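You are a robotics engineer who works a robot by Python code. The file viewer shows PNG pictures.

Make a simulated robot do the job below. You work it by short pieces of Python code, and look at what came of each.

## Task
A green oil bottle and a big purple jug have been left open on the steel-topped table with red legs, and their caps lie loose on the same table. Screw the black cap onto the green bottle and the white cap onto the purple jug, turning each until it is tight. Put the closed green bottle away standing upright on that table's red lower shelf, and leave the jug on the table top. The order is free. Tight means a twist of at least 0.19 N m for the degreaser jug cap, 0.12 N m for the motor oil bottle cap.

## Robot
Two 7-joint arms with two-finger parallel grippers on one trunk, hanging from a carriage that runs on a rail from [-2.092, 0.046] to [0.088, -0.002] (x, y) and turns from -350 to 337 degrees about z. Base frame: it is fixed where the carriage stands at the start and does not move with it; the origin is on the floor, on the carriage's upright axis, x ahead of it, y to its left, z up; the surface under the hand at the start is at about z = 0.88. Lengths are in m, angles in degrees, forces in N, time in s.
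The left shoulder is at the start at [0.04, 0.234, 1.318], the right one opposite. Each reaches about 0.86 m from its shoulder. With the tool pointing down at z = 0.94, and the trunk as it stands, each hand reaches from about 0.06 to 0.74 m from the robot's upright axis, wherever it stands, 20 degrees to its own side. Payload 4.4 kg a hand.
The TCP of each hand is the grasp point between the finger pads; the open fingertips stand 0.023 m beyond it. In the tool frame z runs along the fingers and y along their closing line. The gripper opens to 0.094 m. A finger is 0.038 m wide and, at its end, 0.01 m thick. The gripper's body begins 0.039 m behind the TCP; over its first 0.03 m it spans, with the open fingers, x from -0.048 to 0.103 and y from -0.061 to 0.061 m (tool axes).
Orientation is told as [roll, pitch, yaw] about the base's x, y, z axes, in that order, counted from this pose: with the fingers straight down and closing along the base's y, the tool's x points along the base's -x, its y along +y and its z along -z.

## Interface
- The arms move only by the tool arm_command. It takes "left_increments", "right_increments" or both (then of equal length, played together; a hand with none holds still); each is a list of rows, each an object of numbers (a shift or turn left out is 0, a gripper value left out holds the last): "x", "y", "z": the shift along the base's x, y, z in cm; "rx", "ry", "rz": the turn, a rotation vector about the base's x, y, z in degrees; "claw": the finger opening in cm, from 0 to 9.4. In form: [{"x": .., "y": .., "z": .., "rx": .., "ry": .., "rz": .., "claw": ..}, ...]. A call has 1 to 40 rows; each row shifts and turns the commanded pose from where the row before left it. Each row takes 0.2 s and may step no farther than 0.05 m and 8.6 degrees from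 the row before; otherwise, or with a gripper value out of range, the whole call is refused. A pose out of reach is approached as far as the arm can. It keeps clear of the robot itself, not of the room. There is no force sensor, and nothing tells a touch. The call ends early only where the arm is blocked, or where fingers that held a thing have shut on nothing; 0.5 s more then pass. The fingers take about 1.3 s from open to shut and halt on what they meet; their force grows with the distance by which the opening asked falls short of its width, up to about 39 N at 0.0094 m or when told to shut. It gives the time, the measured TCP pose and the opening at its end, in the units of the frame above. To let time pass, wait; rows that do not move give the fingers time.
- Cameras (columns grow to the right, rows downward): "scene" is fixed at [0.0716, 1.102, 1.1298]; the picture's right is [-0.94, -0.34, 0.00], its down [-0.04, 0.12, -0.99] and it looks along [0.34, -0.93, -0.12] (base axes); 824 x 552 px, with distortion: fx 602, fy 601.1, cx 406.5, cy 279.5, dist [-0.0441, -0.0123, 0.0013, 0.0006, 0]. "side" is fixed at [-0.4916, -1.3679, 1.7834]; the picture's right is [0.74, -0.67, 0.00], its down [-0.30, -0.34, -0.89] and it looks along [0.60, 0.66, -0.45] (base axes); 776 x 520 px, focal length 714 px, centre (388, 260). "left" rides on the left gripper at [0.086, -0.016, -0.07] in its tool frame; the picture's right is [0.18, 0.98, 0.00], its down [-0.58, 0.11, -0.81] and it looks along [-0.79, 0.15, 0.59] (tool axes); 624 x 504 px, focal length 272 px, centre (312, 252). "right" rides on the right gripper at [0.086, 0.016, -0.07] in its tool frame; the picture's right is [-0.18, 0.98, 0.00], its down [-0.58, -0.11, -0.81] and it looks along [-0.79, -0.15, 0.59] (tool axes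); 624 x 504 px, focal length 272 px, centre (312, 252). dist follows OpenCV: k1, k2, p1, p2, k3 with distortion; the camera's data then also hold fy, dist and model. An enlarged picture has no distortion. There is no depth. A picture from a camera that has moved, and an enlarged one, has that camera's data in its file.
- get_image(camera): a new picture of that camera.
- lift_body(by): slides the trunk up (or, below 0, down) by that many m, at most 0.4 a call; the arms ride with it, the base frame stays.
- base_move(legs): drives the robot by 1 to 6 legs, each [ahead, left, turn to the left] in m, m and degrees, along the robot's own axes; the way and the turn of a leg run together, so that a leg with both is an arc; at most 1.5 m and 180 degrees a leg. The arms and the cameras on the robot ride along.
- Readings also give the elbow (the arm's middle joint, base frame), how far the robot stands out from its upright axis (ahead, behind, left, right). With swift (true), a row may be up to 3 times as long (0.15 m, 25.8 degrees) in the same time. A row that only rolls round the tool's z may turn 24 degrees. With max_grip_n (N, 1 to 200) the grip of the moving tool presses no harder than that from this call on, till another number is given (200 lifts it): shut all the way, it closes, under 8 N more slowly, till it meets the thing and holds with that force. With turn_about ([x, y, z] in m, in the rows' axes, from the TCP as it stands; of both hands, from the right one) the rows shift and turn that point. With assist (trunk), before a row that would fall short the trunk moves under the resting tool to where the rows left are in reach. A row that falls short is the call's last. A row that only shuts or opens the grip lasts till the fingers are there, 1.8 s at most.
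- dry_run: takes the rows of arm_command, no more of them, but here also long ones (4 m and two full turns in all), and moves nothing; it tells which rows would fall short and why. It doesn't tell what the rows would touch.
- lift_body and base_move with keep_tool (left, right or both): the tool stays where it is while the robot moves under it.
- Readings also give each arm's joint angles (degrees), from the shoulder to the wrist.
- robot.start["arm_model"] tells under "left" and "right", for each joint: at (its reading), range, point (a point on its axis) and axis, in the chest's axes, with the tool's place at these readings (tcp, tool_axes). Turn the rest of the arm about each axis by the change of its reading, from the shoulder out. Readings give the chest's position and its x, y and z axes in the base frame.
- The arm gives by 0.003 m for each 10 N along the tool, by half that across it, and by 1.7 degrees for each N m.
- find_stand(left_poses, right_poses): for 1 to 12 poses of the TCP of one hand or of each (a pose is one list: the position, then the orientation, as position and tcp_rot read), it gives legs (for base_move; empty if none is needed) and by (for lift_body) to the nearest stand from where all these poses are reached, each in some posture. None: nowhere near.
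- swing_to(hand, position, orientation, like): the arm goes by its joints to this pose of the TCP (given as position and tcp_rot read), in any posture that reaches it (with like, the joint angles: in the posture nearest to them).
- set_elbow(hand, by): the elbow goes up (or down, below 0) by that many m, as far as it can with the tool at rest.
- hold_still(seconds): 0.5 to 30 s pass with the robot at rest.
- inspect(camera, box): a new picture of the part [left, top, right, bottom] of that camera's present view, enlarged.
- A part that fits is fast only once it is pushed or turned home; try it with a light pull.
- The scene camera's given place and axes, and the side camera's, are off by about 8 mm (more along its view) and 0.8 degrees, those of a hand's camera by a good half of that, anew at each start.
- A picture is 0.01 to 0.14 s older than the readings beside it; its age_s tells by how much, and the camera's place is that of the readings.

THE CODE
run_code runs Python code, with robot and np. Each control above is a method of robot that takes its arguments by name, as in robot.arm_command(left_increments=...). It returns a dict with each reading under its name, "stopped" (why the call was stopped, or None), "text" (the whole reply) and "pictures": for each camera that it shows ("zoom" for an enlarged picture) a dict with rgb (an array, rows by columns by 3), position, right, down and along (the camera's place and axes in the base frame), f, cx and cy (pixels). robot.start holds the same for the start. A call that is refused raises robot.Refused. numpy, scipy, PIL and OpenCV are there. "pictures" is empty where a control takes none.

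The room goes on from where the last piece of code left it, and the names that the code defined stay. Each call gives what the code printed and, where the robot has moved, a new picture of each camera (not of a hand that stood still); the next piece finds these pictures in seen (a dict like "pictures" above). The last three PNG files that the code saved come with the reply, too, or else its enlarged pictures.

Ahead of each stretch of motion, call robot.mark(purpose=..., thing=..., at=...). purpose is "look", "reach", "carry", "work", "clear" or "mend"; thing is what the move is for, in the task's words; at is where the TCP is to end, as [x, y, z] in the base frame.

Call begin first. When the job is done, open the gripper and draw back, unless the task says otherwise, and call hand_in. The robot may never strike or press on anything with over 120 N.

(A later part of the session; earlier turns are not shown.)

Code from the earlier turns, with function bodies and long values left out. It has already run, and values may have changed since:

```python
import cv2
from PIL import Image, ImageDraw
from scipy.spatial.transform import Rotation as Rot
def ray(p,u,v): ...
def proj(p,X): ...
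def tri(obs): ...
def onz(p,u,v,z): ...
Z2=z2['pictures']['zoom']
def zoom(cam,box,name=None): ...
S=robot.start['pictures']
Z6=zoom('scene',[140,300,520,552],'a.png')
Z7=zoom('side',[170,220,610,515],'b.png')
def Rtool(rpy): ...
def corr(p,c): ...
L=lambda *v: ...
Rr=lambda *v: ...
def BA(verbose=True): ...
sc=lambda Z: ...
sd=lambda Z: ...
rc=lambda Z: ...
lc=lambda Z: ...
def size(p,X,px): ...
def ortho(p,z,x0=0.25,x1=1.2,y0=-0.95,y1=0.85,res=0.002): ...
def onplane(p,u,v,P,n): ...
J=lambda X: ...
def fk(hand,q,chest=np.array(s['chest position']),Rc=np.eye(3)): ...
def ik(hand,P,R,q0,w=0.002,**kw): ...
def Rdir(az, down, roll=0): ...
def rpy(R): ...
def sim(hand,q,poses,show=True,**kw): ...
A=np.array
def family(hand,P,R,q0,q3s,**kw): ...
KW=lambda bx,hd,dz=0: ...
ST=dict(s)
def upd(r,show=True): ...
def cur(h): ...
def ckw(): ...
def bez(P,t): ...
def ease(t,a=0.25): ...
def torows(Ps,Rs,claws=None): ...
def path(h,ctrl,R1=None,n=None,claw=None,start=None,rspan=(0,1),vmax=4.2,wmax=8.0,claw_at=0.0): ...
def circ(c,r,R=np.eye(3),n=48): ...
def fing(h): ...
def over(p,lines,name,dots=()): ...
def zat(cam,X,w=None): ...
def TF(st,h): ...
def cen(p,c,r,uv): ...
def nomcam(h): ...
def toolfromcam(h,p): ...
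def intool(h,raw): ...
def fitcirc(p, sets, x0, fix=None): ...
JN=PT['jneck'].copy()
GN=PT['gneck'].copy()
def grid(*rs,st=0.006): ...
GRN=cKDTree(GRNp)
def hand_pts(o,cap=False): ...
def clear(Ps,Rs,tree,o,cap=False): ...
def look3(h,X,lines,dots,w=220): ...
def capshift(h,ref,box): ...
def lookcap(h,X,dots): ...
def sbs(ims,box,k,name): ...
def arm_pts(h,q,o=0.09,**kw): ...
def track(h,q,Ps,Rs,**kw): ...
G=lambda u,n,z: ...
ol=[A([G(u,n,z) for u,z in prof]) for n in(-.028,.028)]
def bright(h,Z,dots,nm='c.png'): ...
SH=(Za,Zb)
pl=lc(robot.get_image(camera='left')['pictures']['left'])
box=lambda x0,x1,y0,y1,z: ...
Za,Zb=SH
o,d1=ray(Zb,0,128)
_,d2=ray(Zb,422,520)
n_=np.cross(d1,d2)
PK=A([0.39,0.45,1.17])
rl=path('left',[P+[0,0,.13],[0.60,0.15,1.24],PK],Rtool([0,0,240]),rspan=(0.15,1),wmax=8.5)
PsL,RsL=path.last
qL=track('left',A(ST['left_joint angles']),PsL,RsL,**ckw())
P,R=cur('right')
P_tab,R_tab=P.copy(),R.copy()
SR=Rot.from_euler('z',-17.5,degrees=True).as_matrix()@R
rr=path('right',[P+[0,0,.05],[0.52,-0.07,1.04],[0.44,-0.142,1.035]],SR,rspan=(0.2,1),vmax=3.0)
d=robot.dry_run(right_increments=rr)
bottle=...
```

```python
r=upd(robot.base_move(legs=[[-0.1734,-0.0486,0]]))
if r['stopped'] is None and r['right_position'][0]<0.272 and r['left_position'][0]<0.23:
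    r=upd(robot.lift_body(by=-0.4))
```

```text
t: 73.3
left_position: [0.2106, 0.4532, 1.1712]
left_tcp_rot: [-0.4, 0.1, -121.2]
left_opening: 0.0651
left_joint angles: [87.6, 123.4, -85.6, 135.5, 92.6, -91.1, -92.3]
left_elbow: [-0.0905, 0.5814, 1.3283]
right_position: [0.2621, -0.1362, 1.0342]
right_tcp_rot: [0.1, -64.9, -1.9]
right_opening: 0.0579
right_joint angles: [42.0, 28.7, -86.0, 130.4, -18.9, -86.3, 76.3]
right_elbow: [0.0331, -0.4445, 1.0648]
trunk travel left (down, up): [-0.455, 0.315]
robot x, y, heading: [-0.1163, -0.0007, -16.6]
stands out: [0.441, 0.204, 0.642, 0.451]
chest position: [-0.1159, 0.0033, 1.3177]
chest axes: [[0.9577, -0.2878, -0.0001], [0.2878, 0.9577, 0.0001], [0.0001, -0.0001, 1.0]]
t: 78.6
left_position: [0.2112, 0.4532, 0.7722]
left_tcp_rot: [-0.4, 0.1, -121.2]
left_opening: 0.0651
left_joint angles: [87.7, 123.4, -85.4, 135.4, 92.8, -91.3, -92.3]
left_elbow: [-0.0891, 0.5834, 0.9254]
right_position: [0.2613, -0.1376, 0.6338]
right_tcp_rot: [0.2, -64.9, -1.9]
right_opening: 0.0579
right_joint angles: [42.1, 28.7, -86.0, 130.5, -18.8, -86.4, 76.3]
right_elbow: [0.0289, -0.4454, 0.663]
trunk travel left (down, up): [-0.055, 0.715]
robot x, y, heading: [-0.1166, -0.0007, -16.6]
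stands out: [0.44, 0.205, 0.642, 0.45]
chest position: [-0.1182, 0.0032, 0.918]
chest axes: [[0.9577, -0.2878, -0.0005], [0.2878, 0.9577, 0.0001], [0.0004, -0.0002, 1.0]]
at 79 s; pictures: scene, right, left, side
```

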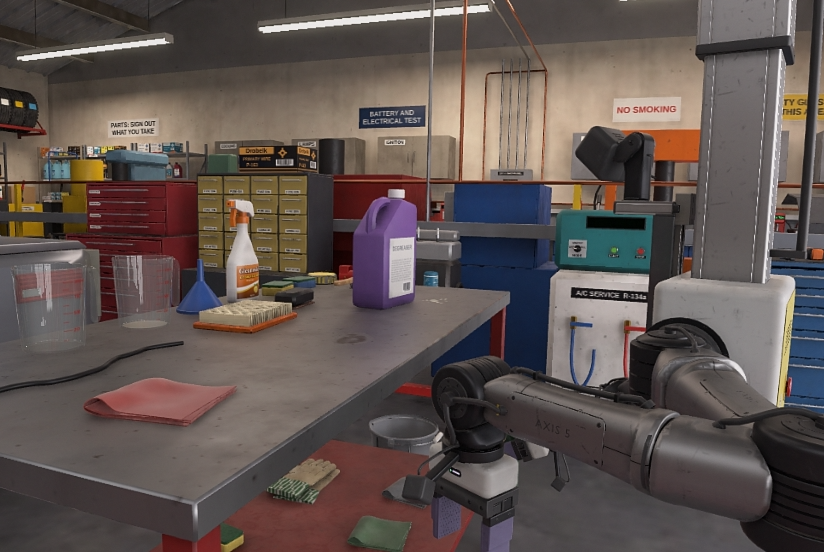

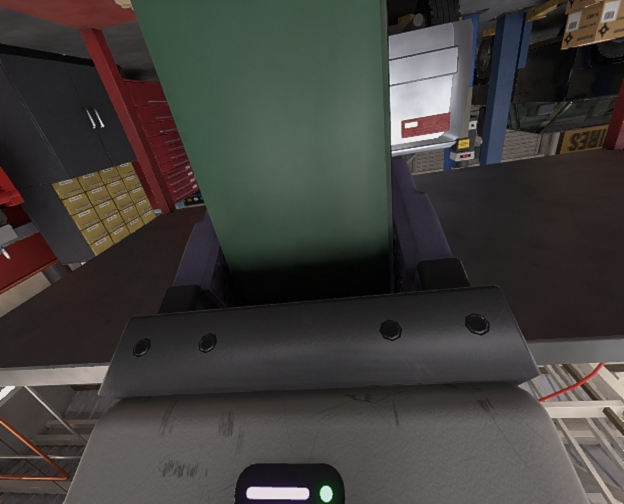

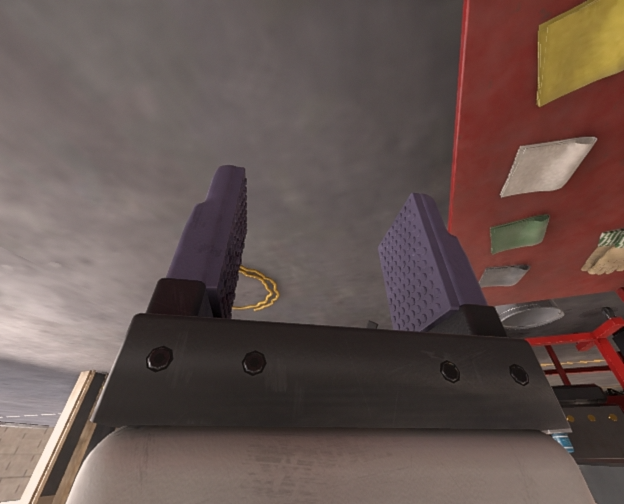

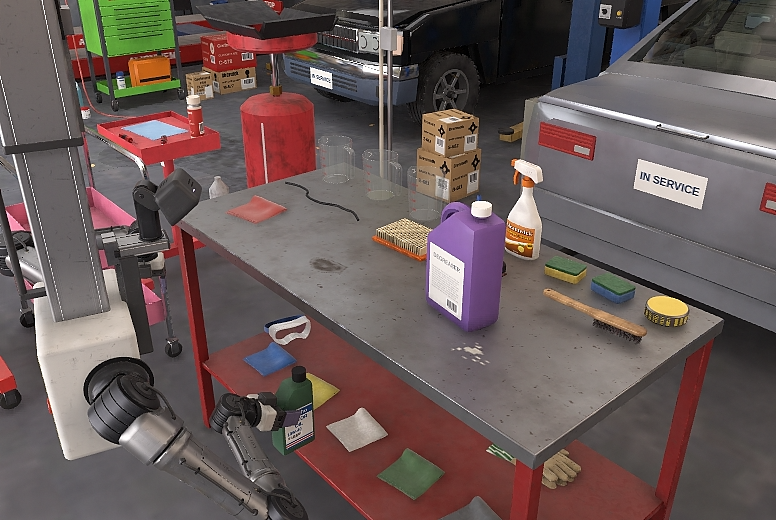

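```python
ZL=zoom('left',[440,110,624,260]);Image.fromarray(ZL['rgb']).save('a.png')
P,R=cur('right')
rr=path('right',[[0.33,-0.137,0.53],[0.488,-0.137,0.51],[0.488,-0.137,0.438]],SR,vmax=3.2);PsR,RsR=path.last
qR=track('right',A(ST['right_joint angles']),PsR,RsR,**ckw());print(qR[-1].round(0),fk('right',qR[-1],**ckw())[2][3])
d=robot.dry_run(right_increments=rr+[{'z':-3}]);print(len(rr),d['text'])
if d['text'].startswith('every'):
    r=upd(robot.arm_command(right_increments=rr))
    X=cur('right')[0]+[0.02,0,-0.06]
    Zb=zat('side',X,170);Zc=zat('left',X,170);over(Zb,bottle(),'b.png');over(Zc,bottle(),'c.png')
```

```text
[ 44.   5. -85.  56. -29. -40.  97.] [ 0.1061 -0.3073  0.6506]
13 every row is in reach
t: 82.2
left_position: [0.2112, 0.4546, 0.771]
left_tcp_rot: [-0.3, 0.0, -121.1]
left_opening: 0.0651
left_joint angles: [87.6, 123.4, -85.7, 135.4, 92.6, -91.0, -92.3]
left_elbow: [-0.0878, 0.5828, 0.9265]
right_position: [0.4906, -0.1361, 0.4394]
right_tcp_rot: [0.0, -65.4, -2.3]
right_opening: 0.0579
right_joint angles: [44.1, 4.3, -84.2, 56.2, -29.0, -39.8, 96.2]
right_elbow: [0.1045, -0.3044, 0.6511]
right joints allow a turn about the tool's z of: [120.0, -310.0]
trunk travel left (down, up): [-0.055, 0.715]
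robot x, y, heading: [-0.1166, -0.0007, -16.6]
stands out: [0.658, 0.205, 0.642, 0.306]
chest position: [-0.1168, 0.0025, 0.9184]
chest axes: [[0.9577, -0.2878, -0.0005], [0.2878, 0.9577, 0.0], [0.0005, -0.0001, 1.0]]
at 82 s; pictures: scene, right, side, a.png, b.png, c.png
```

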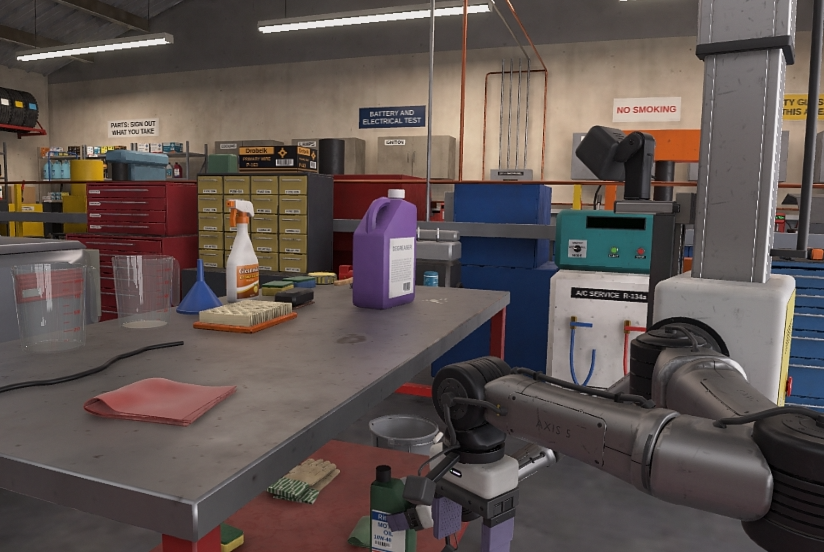

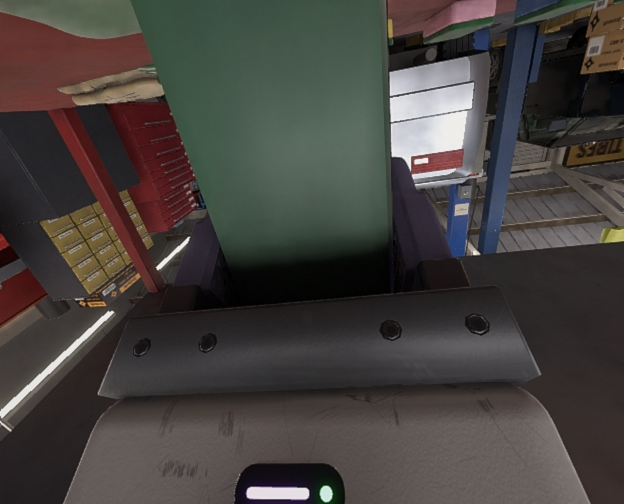

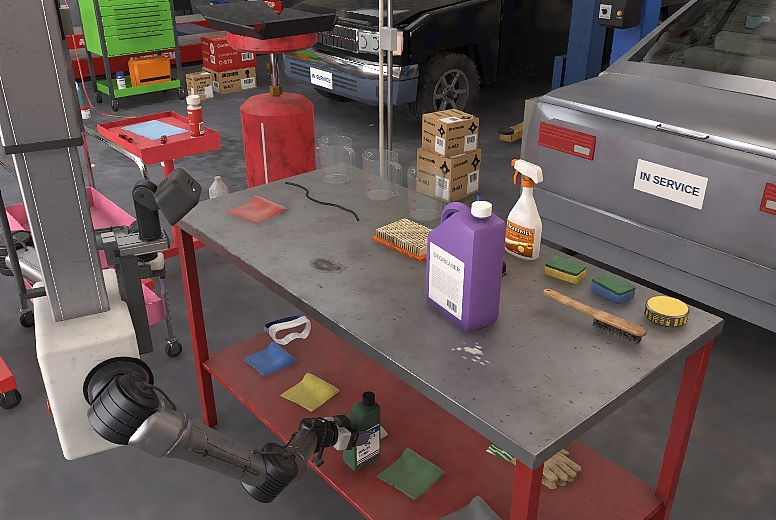

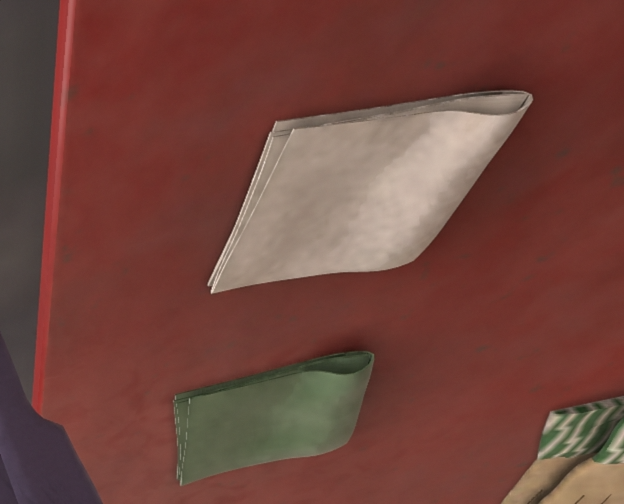

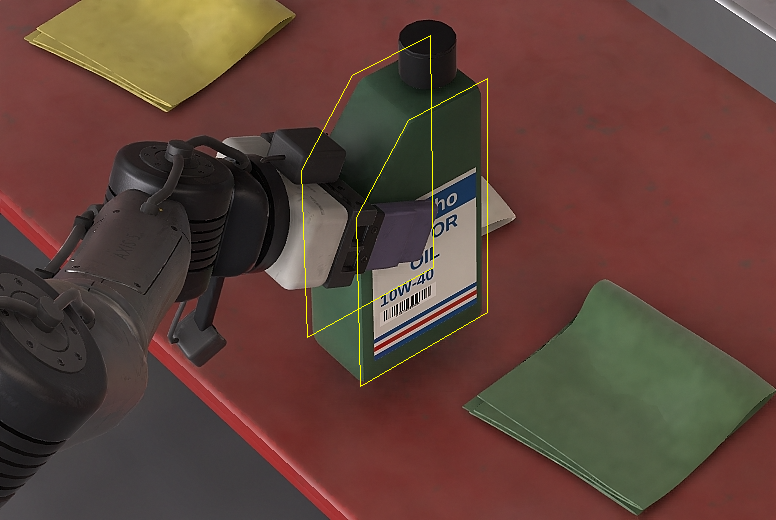

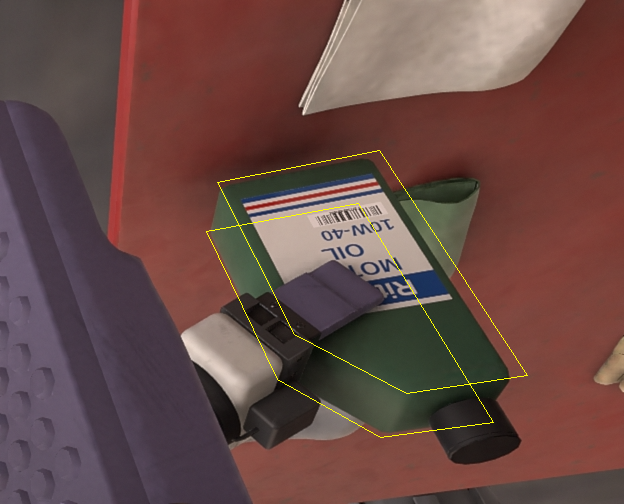

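```python
l_=lc(ZL);sb=SH[1]
for nm,a,b in(('white +y low',(275,121),(213,100)),('white +y top',(293,129),(226,84)),('white -y low',(208,285),(315,210)),('white -y top',(212,293),(321,206)),('green +y low',(176,395),(444,324)),('green -y top',(181,485),(621,423)),('green -y low',(177,474),(613,429))):print(nm,tri([(l_,*a),(sb,*b)]))
P,R=cur('right');print('base',[l[[0,4]] for l in bottle()])
print('cap top',tri([(Zb,427.5,39),(Zc,487,446)]),P+R@(R_tab.T@(A([0.6515,0.005,1.0996])-P_tab)))
```

```text
white +y low (array([0.5407, 0.0639, 0.2943]), [0.0, 0.0])
white +y top (array([0.5489, 0.0611, 0.304 ]), [0.0015, 0.0015])
white -y low (array([ 0.5204, -0.0717,  0.2988]), [0.0001, 0.0001])
white -y top (array([ 0.522 , -0.076 ,  0.3039]), [0.0001, 0.0001])
green +y low (array([ 0.516 , -0.205 ,  0.2971]), [0.0001, 0.0001])
green -y top (array([ 0.5358, -0.3442,  0.3037]), [0.0006, 0.0006])
green -y low (array([ 0.5351, -0.3381,  0.2944]), [0.0008, 0.0008])
base [array([[ 0.4636, -0.1639,  0.322 ],
       [ 0.5665, -0.1681,  0.322 ]]), array([[ 0.4658, -0.108 ,  0.322 ],
       [ 0.5687, -0.1121,  0.322 ]])]
cap top (array([ 0.543 , -0.1396,  0.5381]), [0.0006, 0.0006]) [ 0.5415 -0.139   0.5416]
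at 82 s; pictures: none, as the robot has not moved
```

```python
P,R=cur('right');Zb0,Zc0=Zb,Zc
robot.mark(purpose='carry',thing='green bottle (set it on the red lower shelf)',at=[0.49,-0.136,0.412])
r=upd(robot.arm_command(right_increments=[{'z':v} for v in(-0.4,-0.8,-0.7,-0.5,-0.3,-0.2)]))
Zb=zat('side',X,170);Zc=zat('left',X,170);over(Zb,[],'b.png');over(Zc,[],'c.png');Za=zat('scene',X,170);over(Za,[],'a.png')
def shift(Z0,Z1,u,v,h=35):
    t=Z0['rgb'][max(v-h,0):v+h,u-h:u+h];m=cv2.matchTemplate(Z1['rgb'],t,cv2.TM_CCOEFF_NORMED);_,mx,_,l=cv2.minMaxLoc(m);return l[0]+h,l[1]+min(h,v),round(mx,2)
a=shift(Zb0,Zb,427,39);b=shift(Zc0,Zc,487,446);print(a,b,tri([(Zb,*a[:2]),(Zc,*b[:2])]))
```

```text
t: 83.5
left_position: [0.2117, 0.4543, 0.7709]
left_tcp_rot: [-0.2, -0.1, -121.2]
left_opening: 0.0651
left_joint angles: [87.6, 123.4, -85.8, 135.4, 92.5, -91.0, -92.3]
left_elbow: [-0.0878, 0.5828, 0.9265]
right_position: [0.491, -0.1359, 0.4168]
right_tcp_rot: [0.0, -65.7, -2.4]
right_opening: 0.0578
right_joint angles: [42.5, 1.4, -83.3, 48.9, -35.2, -36.3, 101.4]
right_elbow: [0.1071, -0.286, 0.6445]
right joints allow a turn about the tool's z of: [110.0, -310.0]
trunk travel left (down, up): [-0.055, 0.715]
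robot x, y, heading: [-0.1167, -0.0007, -16.6]
stands out: [0.66, 0.204, 0.642, 0.295]
chest position: [-0.1164, 0.0023, 0.9188]
chest axes: [[0.9577, -0.2879, 0.0], [0.2879, 0.9577, -0.0001], [0.0001, 0.0001, 1.0]]
(429, 66, 0.99) (470, 413, 0.99) (array([ 0.5445, -0.1389,  0.516 ]), [0.0005, 0.0005])
at 83 s; pictures: scene, right, side, b.png, c.png, a.png
```

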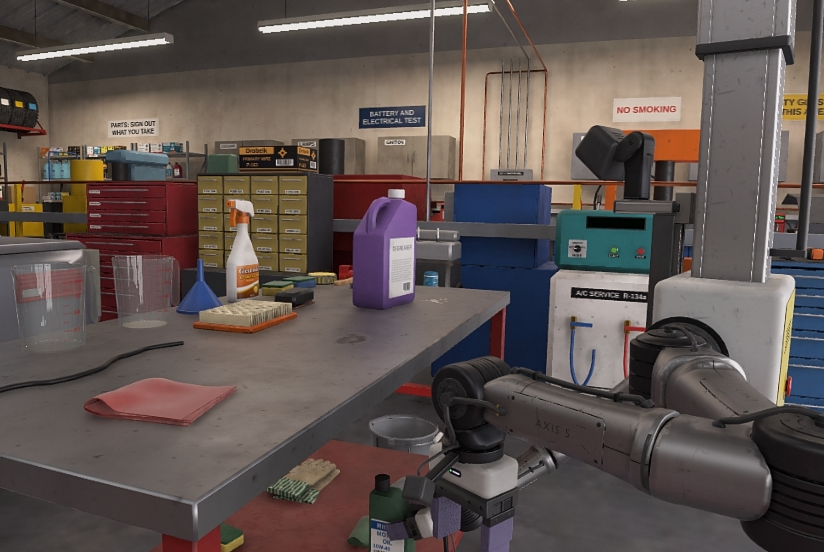

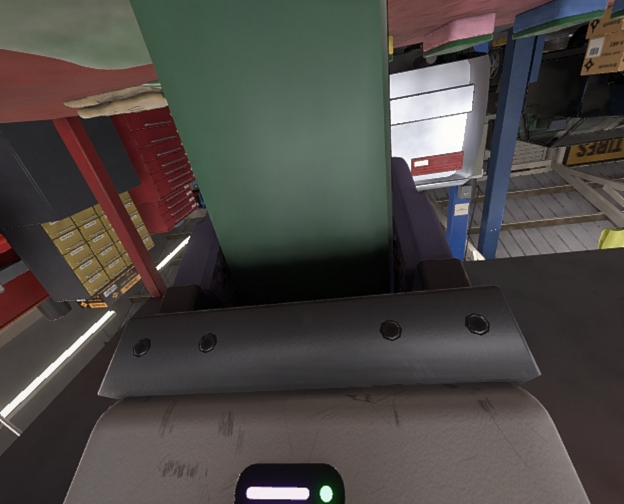

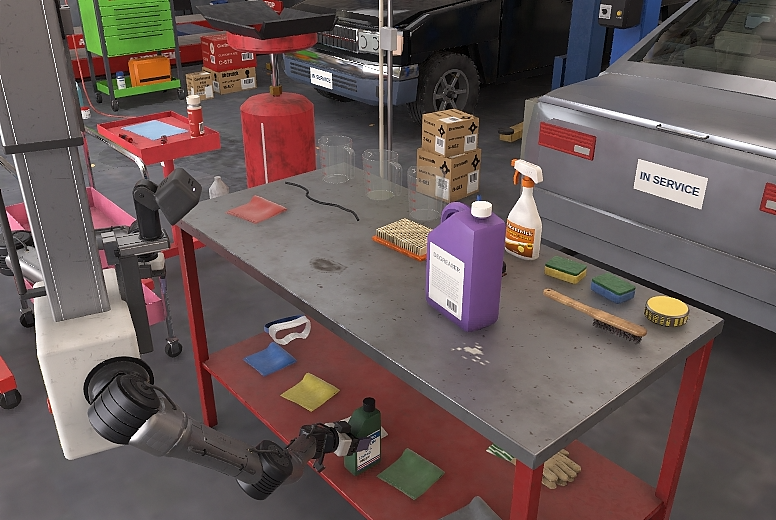

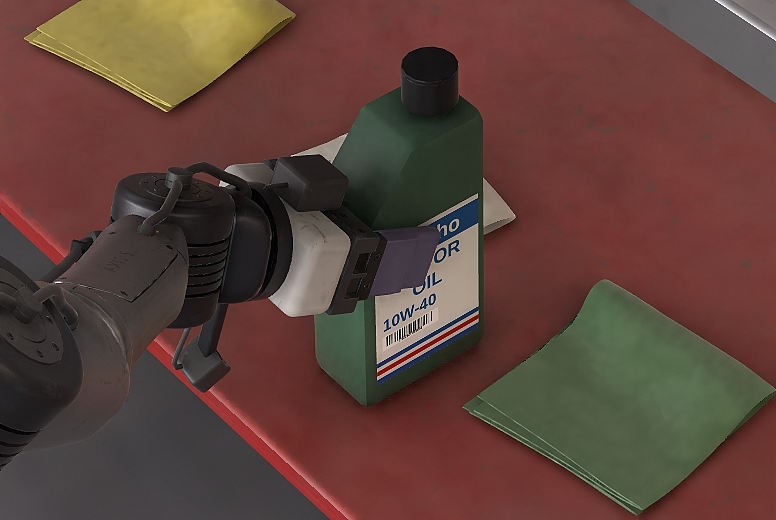

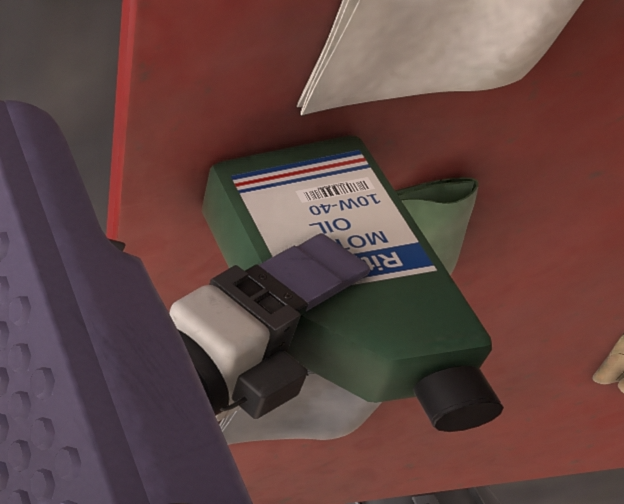

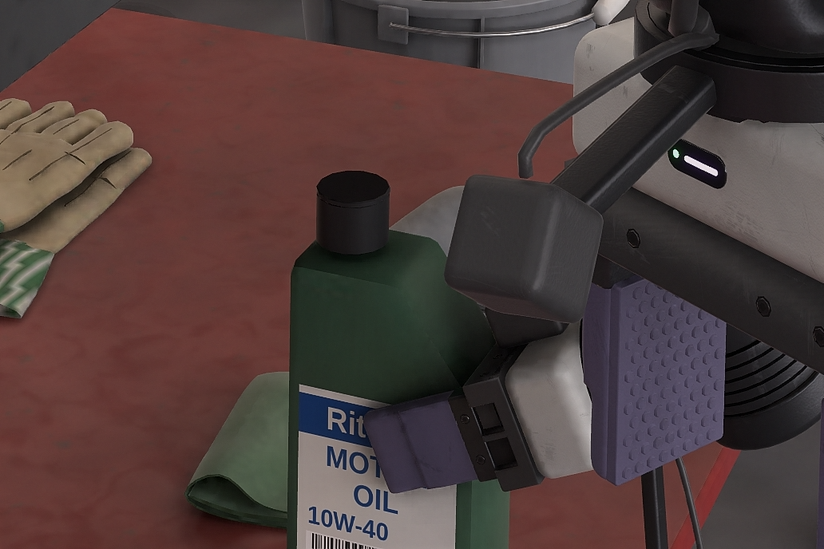

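```python
P,R=cur('right');E=P-R[:,2]*0.19
robot.mark(purpose='clear',thing='green bottle',at=[float(v) for v in E])
r=upd(robot.arm_command(right_increments=[{'z':0.3},{'claw':9.4}]+path('right',[E],vmax=3.2)))
Zb=zat('side',X,170);Zc=zat('left',X,170);over(Zb,[],'b.png');over(Zc,[],'c.png')
a=shift(Zb0,Zb,427,39);b=shift(Zc0,Zc,487,446);print(a,b,tri([(Zb,*a[:2]),(Zc,*b[:2])]))
Zj=zoom('side',[295,170,515,340]);Image.fromarray(np.hstack([Z2['rgb'],Zj['rgb']])).save('a.png')
```

```text
t: 87.2
left_position: [0.2111, 0.4536, 0.7717]
left_tcp_rot: [-0.2, -0.1, -121.2]
left_opening: 0.0651
left_joint angles: [87.6, 123.4, -85.7, 135.5, 92.6, -91.0, -92.3]
left_elbow: [-0.0878, 0.5828, 0.9265]
right_position: [0.3169, -0.1298, 0.4921]
right_tcp_rot: [-0.4, -65.4, -1.8]
right_opening: 0.0941
right_joint angles: [34.9, 23.0, -87.4, 102.0, -30.1, -66.2, 87.3]
right_elbow: [0.0162, -0.405, 0.6238]
right joints allow a turn about the tool's z of: [160.0, -310.0]
trunk travel left (down, up): [-0.055, 0.715]
robot x, y, heading: [-0.1166, -0.0007, -16.6]
stands out: [0.495, 0.204, 0.642, 0.413]
chest position: [-0.1163, 0.0025, 0.9184]
chest axes: [[0.9577, -0.2878, 0.0], [0.2878, 0.9577, 0.0], [0.0, 0.0, 1.0]]
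(430, 65, 0.97) (471, 416, 0.99) (array([ 0.5446, -0.1399,  0.5174]), [0.0006, 0.0006])
at 87 s; pictures: scene, right, side, b.png, c.png, a.png
```

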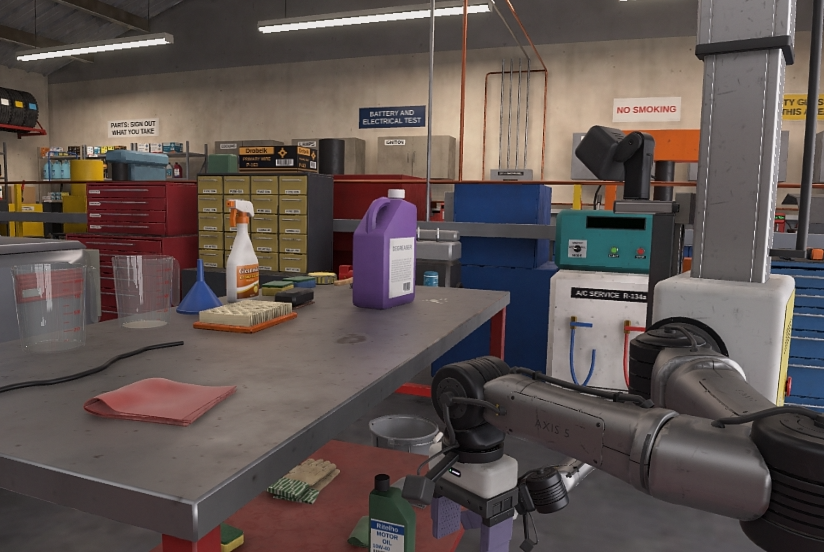

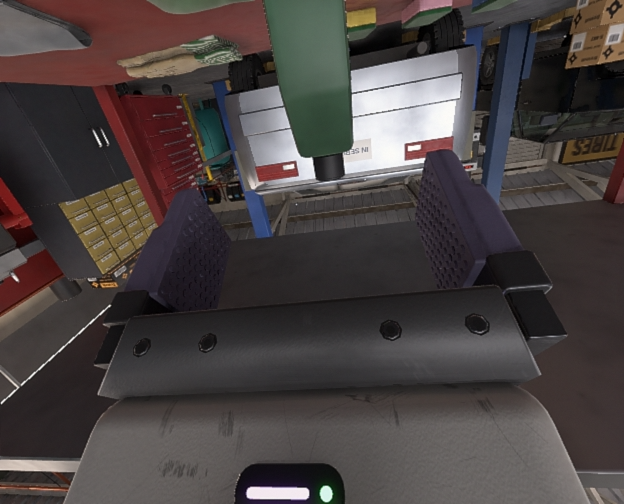

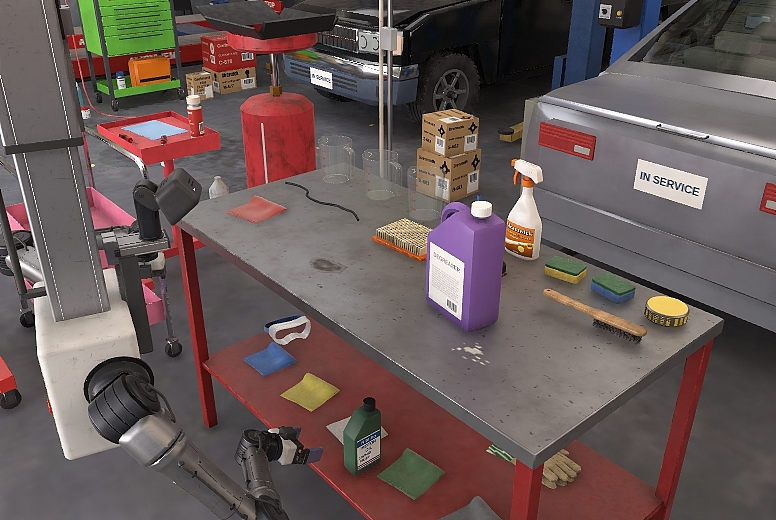

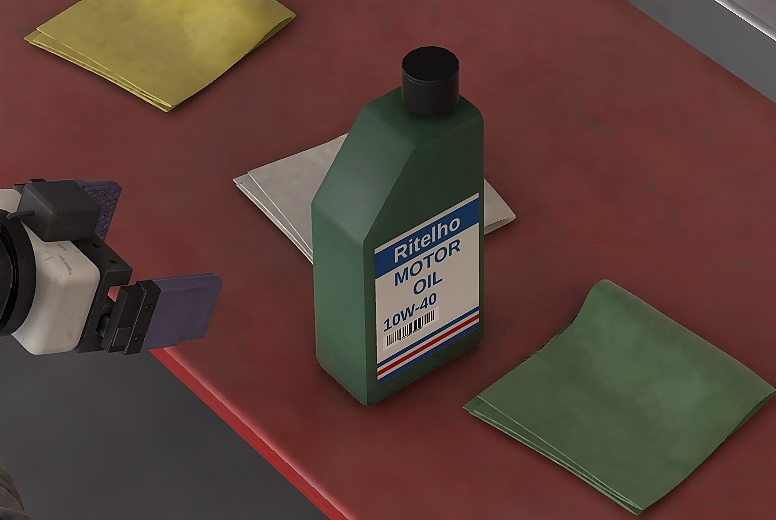

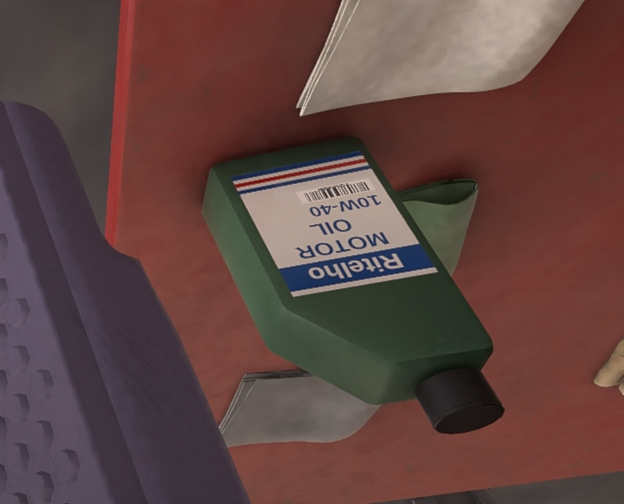

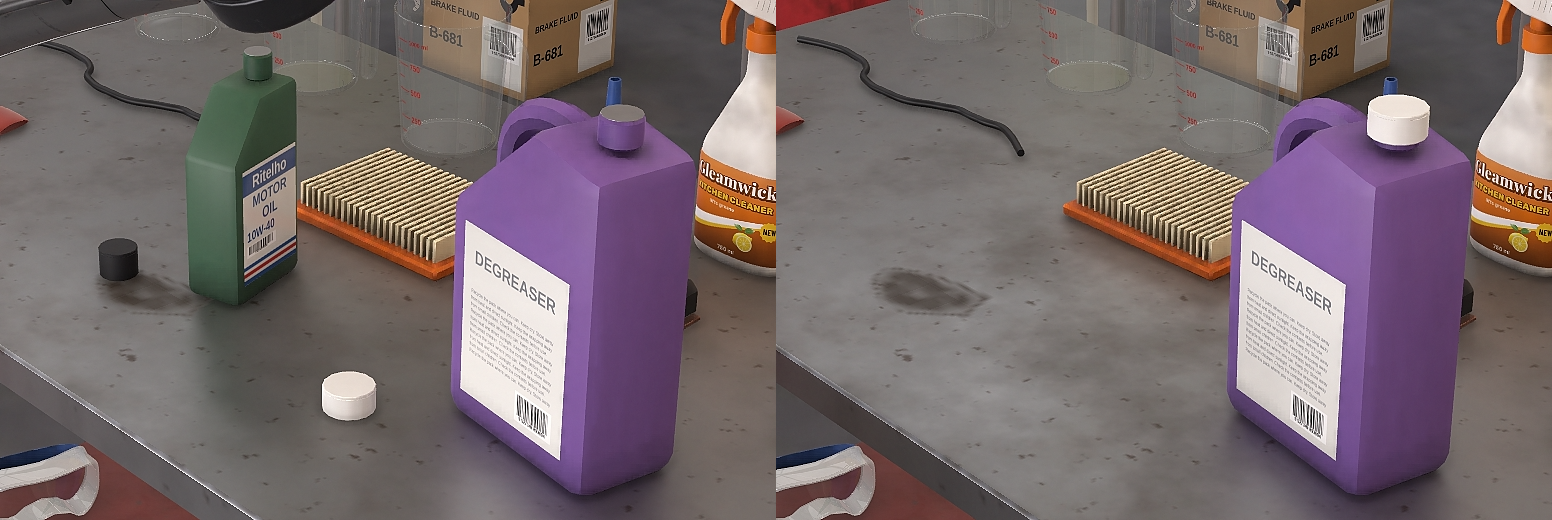

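Request:
hand_in()

```text
Handed in.
```

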